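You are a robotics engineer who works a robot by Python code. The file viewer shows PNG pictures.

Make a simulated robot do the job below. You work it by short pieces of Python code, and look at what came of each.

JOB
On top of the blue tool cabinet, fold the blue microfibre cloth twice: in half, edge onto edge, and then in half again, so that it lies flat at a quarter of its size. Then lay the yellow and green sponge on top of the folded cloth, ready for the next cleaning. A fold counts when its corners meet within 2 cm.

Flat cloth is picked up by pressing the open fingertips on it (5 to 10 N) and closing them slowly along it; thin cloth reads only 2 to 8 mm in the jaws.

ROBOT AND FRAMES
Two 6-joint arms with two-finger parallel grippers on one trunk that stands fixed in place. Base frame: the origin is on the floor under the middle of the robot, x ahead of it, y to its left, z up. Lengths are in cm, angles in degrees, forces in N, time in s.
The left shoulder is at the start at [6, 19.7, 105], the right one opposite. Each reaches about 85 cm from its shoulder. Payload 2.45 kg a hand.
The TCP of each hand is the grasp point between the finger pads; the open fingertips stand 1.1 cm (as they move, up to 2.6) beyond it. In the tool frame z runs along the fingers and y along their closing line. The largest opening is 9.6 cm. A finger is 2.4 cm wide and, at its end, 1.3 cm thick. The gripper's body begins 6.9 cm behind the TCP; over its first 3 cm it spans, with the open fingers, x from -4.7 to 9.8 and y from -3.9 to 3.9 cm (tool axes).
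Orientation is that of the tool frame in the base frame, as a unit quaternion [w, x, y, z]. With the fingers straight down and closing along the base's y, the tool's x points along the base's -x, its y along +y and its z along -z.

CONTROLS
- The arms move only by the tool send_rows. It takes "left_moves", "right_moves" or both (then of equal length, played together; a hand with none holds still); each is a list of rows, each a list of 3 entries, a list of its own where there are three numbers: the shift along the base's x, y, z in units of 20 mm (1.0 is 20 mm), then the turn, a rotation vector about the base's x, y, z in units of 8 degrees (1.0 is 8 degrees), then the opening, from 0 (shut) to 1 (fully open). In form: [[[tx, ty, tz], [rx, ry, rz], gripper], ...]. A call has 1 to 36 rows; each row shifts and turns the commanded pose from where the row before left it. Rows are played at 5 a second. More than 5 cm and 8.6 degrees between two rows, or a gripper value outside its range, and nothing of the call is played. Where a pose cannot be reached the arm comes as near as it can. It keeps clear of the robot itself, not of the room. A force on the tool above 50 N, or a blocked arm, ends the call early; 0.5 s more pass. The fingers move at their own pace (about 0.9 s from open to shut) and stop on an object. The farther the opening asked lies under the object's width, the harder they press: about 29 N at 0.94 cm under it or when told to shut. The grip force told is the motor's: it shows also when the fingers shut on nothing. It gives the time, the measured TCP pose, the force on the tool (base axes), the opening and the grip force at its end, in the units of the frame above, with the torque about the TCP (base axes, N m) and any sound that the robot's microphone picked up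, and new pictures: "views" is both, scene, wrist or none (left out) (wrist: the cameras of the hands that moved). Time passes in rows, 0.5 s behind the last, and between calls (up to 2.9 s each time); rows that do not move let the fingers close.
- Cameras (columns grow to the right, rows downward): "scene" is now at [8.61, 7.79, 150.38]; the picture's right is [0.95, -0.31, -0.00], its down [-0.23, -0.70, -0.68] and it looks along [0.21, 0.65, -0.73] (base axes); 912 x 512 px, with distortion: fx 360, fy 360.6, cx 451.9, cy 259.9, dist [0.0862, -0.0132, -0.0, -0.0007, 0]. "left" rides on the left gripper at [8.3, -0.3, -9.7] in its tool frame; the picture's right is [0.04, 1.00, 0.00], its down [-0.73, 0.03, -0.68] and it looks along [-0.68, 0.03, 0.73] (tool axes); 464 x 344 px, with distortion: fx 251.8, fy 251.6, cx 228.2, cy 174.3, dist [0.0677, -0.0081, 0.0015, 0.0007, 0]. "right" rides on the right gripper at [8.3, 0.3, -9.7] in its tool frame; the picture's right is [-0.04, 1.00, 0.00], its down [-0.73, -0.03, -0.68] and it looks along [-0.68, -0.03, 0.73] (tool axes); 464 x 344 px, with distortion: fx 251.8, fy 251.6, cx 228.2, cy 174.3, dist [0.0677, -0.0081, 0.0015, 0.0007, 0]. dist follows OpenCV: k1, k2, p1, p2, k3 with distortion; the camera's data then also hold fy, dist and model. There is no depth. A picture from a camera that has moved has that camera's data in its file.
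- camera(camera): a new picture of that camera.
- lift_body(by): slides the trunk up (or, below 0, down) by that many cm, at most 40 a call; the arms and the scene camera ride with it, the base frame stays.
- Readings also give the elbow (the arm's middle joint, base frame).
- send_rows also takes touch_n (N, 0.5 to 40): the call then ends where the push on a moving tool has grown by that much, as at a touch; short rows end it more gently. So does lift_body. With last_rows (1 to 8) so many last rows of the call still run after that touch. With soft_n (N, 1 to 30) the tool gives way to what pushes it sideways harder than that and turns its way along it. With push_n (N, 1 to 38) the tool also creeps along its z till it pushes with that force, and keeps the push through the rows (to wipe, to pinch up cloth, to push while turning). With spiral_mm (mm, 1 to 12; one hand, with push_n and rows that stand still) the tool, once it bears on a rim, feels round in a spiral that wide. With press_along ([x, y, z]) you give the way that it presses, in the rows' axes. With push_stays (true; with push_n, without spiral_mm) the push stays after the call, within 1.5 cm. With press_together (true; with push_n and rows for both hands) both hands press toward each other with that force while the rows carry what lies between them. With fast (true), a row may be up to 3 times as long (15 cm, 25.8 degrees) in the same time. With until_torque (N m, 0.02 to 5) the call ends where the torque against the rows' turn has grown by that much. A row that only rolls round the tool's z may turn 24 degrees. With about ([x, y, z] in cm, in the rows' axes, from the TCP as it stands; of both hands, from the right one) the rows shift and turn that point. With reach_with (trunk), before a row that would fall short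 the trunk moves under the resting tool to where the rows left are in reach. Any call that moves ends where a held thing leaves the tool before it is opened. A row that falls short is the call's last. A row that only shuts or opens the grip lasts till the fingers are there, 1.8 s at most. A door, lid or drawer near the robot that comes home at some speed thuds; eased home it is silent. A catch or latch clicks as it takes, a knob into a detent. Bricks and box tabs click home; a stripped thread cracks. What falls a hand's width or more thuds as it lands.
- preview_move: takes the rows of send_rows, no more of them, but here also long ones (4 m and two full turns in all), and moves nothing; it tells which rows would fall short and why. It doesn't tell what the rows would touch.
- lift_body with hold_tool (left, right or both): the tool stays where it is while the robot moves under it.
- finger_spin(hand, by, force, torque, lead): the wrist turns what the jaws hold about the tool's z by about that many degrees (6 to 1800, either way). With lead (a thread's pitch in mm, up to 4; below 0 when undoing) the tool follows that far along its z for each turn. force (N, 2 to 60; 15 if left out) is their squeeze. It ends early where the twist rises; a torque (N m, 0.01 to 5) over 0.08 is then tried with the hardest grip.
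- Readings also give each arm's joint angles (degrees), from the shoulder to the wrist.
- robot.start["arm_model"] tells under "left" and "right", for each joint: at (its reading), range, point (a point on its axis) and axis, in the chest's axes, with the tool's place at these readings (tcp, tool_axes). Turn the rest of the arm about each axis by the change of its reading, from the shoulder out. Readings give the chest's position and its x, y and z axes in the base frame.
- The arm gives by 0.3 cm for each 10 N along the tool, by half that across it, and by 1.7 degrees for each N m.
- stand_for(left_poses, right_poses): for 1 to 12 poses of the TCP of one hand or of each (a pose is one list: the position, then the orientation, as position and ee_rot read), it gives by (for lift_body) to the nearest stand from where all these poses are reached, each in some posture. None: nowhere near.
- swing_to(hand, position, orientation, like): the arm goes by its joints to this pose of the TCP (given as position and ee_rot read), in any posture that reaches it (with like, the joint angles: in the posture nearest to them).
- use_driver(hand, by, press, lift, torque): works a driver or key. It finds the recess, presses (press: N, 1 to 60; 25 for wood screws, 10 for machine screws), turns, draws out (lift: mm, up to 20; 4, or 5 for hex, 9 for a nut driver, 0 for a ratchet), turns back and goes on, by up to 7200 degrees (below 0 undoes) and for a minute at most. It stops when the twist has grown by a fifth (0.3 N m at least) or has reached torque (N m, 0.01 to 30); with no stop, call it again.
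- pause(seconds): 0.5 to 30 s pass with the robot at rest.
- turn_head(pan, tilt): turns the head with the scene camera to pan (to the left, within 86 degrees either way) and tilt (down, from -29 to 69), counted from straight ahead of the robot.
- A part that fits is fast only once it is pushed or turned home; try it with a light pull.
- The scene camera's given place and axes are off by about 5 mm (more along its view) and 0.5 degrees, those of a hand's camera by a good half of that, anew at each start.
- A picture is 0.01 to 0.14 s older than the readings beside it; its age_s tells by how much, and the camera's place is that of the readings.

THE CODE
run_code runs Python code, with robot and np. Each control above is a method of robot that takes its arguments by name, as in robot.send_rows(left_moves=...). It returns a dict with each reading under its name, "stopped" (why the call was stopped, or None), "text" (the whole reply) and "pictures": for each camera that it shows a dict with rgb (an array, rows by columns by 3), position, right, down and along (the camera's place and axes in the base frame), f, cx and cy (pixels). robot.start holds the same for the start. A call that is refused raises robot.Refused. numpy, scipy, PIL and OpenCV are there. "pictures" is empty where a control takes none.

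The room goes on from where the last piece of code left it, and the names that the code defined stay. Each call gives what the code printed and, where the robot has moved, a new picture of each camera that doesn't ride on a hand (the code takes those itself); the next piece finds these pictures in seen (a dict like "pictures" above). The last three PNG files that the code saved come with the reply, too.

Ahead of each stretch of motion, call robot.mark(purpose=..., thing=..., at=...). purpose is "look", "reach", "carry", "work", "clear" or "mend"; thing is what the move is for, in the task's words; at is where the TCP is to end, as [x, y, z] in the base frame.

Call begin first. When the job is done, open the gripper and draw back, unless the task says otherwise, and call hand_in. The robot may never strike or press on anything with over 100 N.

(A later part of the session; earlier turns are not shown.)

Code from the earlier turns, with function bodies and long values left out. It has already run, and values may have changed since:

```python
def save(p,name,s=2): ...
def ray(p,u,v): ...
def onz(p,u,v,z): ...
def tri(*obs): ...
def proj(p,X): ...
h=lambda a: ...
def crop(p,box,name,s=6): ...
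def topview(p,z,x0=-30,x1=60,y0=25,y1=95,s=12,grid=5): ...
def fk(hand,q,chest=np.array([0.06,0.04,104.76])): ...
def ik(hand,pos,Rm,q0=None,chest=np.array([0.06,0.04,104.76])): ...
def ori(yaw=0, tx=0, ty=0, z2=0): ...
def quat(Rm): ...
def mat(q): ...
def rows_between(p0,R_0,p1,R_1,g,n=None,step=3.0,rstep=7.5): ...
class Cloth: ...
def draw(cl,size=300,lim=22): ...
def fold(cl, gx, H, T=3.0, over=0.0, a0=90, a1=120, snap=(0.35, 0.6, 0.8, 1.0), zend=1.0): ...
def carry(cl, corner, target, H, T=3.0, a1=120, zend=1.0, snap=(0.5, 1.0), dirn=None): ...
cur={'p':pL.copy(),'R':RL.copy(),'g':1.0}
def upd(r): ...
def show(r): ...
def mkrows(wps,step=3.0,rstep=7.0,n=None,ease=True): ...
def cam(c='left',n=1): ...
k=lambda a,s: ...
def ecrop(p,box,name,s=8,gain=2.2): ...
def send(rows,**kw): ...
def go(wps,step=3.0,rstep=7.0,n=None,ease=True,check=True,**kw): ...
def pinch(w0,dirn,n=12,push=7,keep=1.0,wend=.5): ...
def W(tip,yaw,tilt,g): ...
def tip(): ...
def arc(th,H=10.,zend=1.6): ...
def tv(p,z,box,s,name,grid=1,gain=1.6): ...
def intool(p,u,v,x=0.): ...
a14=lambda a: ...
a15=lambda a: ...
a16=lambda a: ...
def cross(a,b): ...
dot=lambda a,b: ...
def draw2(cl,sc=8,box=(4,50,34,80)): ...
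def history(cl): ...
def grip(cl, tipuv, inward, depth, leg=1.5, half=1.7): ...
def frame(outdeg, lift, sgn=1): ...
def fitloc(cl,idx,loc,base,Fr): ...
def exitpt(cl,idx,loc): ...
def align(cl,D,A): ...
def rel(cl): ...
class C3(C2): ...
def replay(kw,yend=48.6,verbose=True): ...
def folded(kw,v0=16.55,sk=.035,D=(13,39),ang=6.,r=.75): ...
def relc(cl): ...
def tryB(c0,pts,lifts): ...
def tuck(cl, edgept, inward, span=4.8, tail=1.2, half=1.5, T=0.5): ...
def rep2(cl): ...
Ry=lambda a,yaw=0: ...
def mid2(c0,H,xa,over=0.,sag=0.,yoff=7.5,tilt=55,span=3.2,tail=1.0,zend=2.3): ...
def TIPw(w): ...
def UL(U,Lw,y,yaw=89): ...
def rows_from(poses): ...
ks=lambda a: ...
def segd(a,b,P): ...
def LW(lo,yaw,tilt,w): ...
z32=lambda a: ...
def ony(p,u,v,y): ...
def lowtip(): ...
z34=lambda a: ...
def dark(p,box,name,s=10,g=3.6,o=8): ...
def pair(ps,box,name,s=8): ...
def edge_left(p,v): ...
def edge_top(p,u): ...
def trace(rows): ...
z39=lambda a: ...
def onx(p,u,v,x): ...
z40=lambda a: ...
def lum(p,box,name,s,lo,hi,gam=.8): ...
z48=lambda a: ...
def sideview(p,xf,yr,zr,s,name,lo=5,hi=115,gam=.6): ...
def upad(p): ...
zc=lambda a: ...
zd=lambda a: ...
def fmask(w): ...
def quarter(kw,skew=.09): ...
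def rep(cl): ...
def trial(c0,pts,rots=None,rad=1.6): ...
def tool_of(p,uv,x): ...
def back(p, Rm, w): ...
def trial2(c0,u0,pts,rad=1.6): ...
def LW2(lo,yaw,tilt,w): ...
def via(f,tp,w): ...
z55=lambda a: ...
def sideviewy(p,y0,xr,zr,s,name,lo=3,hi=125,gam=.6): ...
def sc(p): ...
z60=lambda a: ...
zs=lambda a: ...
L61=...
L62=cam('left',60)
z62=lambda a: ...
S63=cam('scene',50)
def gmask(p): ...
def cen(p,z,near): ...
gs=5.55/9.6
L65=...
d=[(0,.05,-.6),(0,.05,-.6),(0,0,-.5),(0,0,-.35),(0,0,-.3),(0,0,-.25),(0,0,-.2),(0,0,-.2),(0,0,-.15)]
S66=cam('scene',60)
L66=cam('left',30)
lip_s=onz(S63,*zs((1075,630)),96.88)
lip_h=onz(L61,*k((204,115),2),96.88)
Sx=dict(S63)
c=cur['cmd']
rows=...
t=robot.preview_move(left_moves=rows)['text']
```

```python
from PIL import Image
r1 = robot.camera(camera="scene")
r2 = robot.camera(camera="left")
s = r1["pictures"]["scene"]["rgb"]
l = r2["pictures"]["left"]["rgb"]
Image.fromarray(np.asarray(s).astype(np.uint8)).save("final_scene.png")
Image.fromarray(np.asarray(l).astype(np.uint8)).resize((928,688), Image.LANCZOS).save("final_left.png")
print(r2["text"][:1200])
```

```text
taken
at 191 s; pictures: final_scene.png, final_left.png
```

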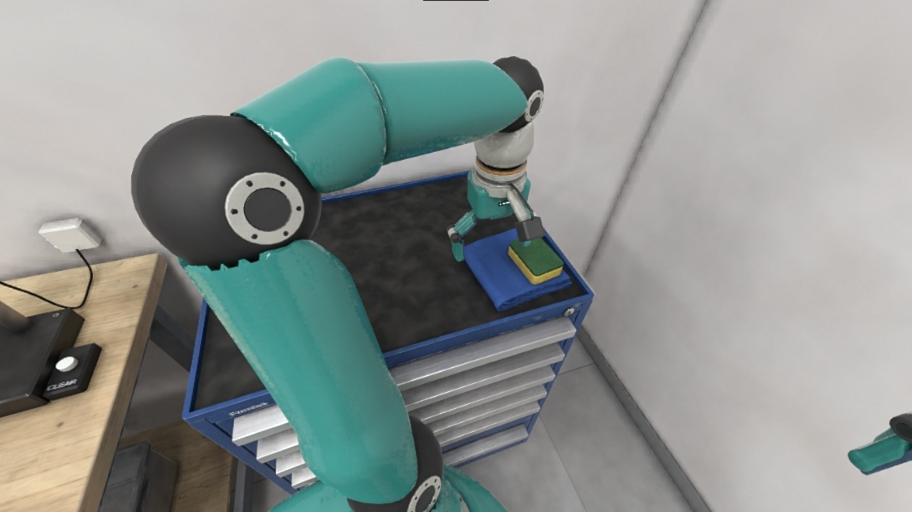

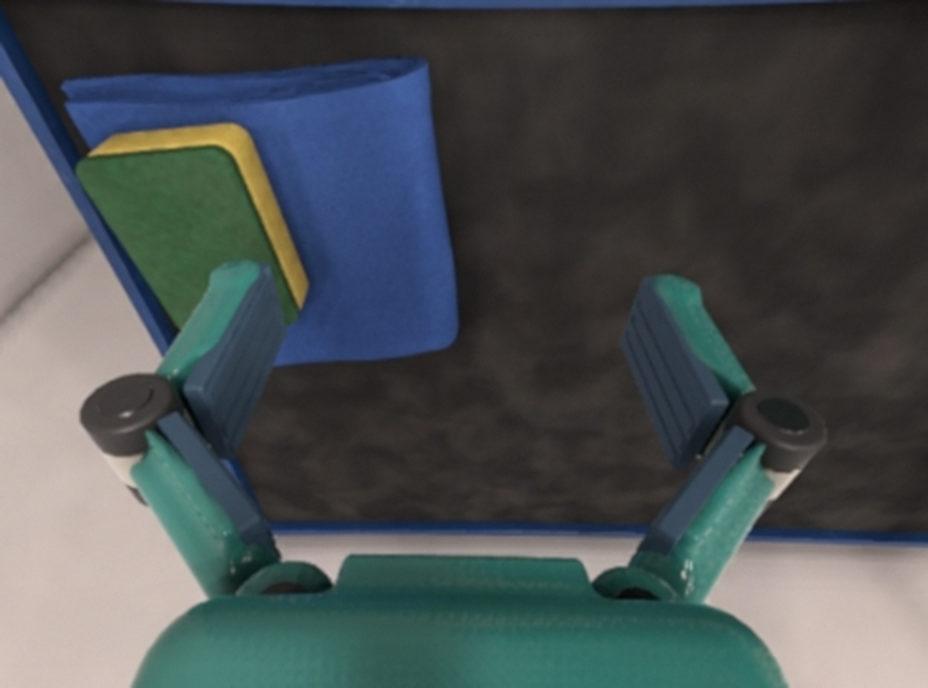

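Request:
hand_in()

```text
Handed in.
```

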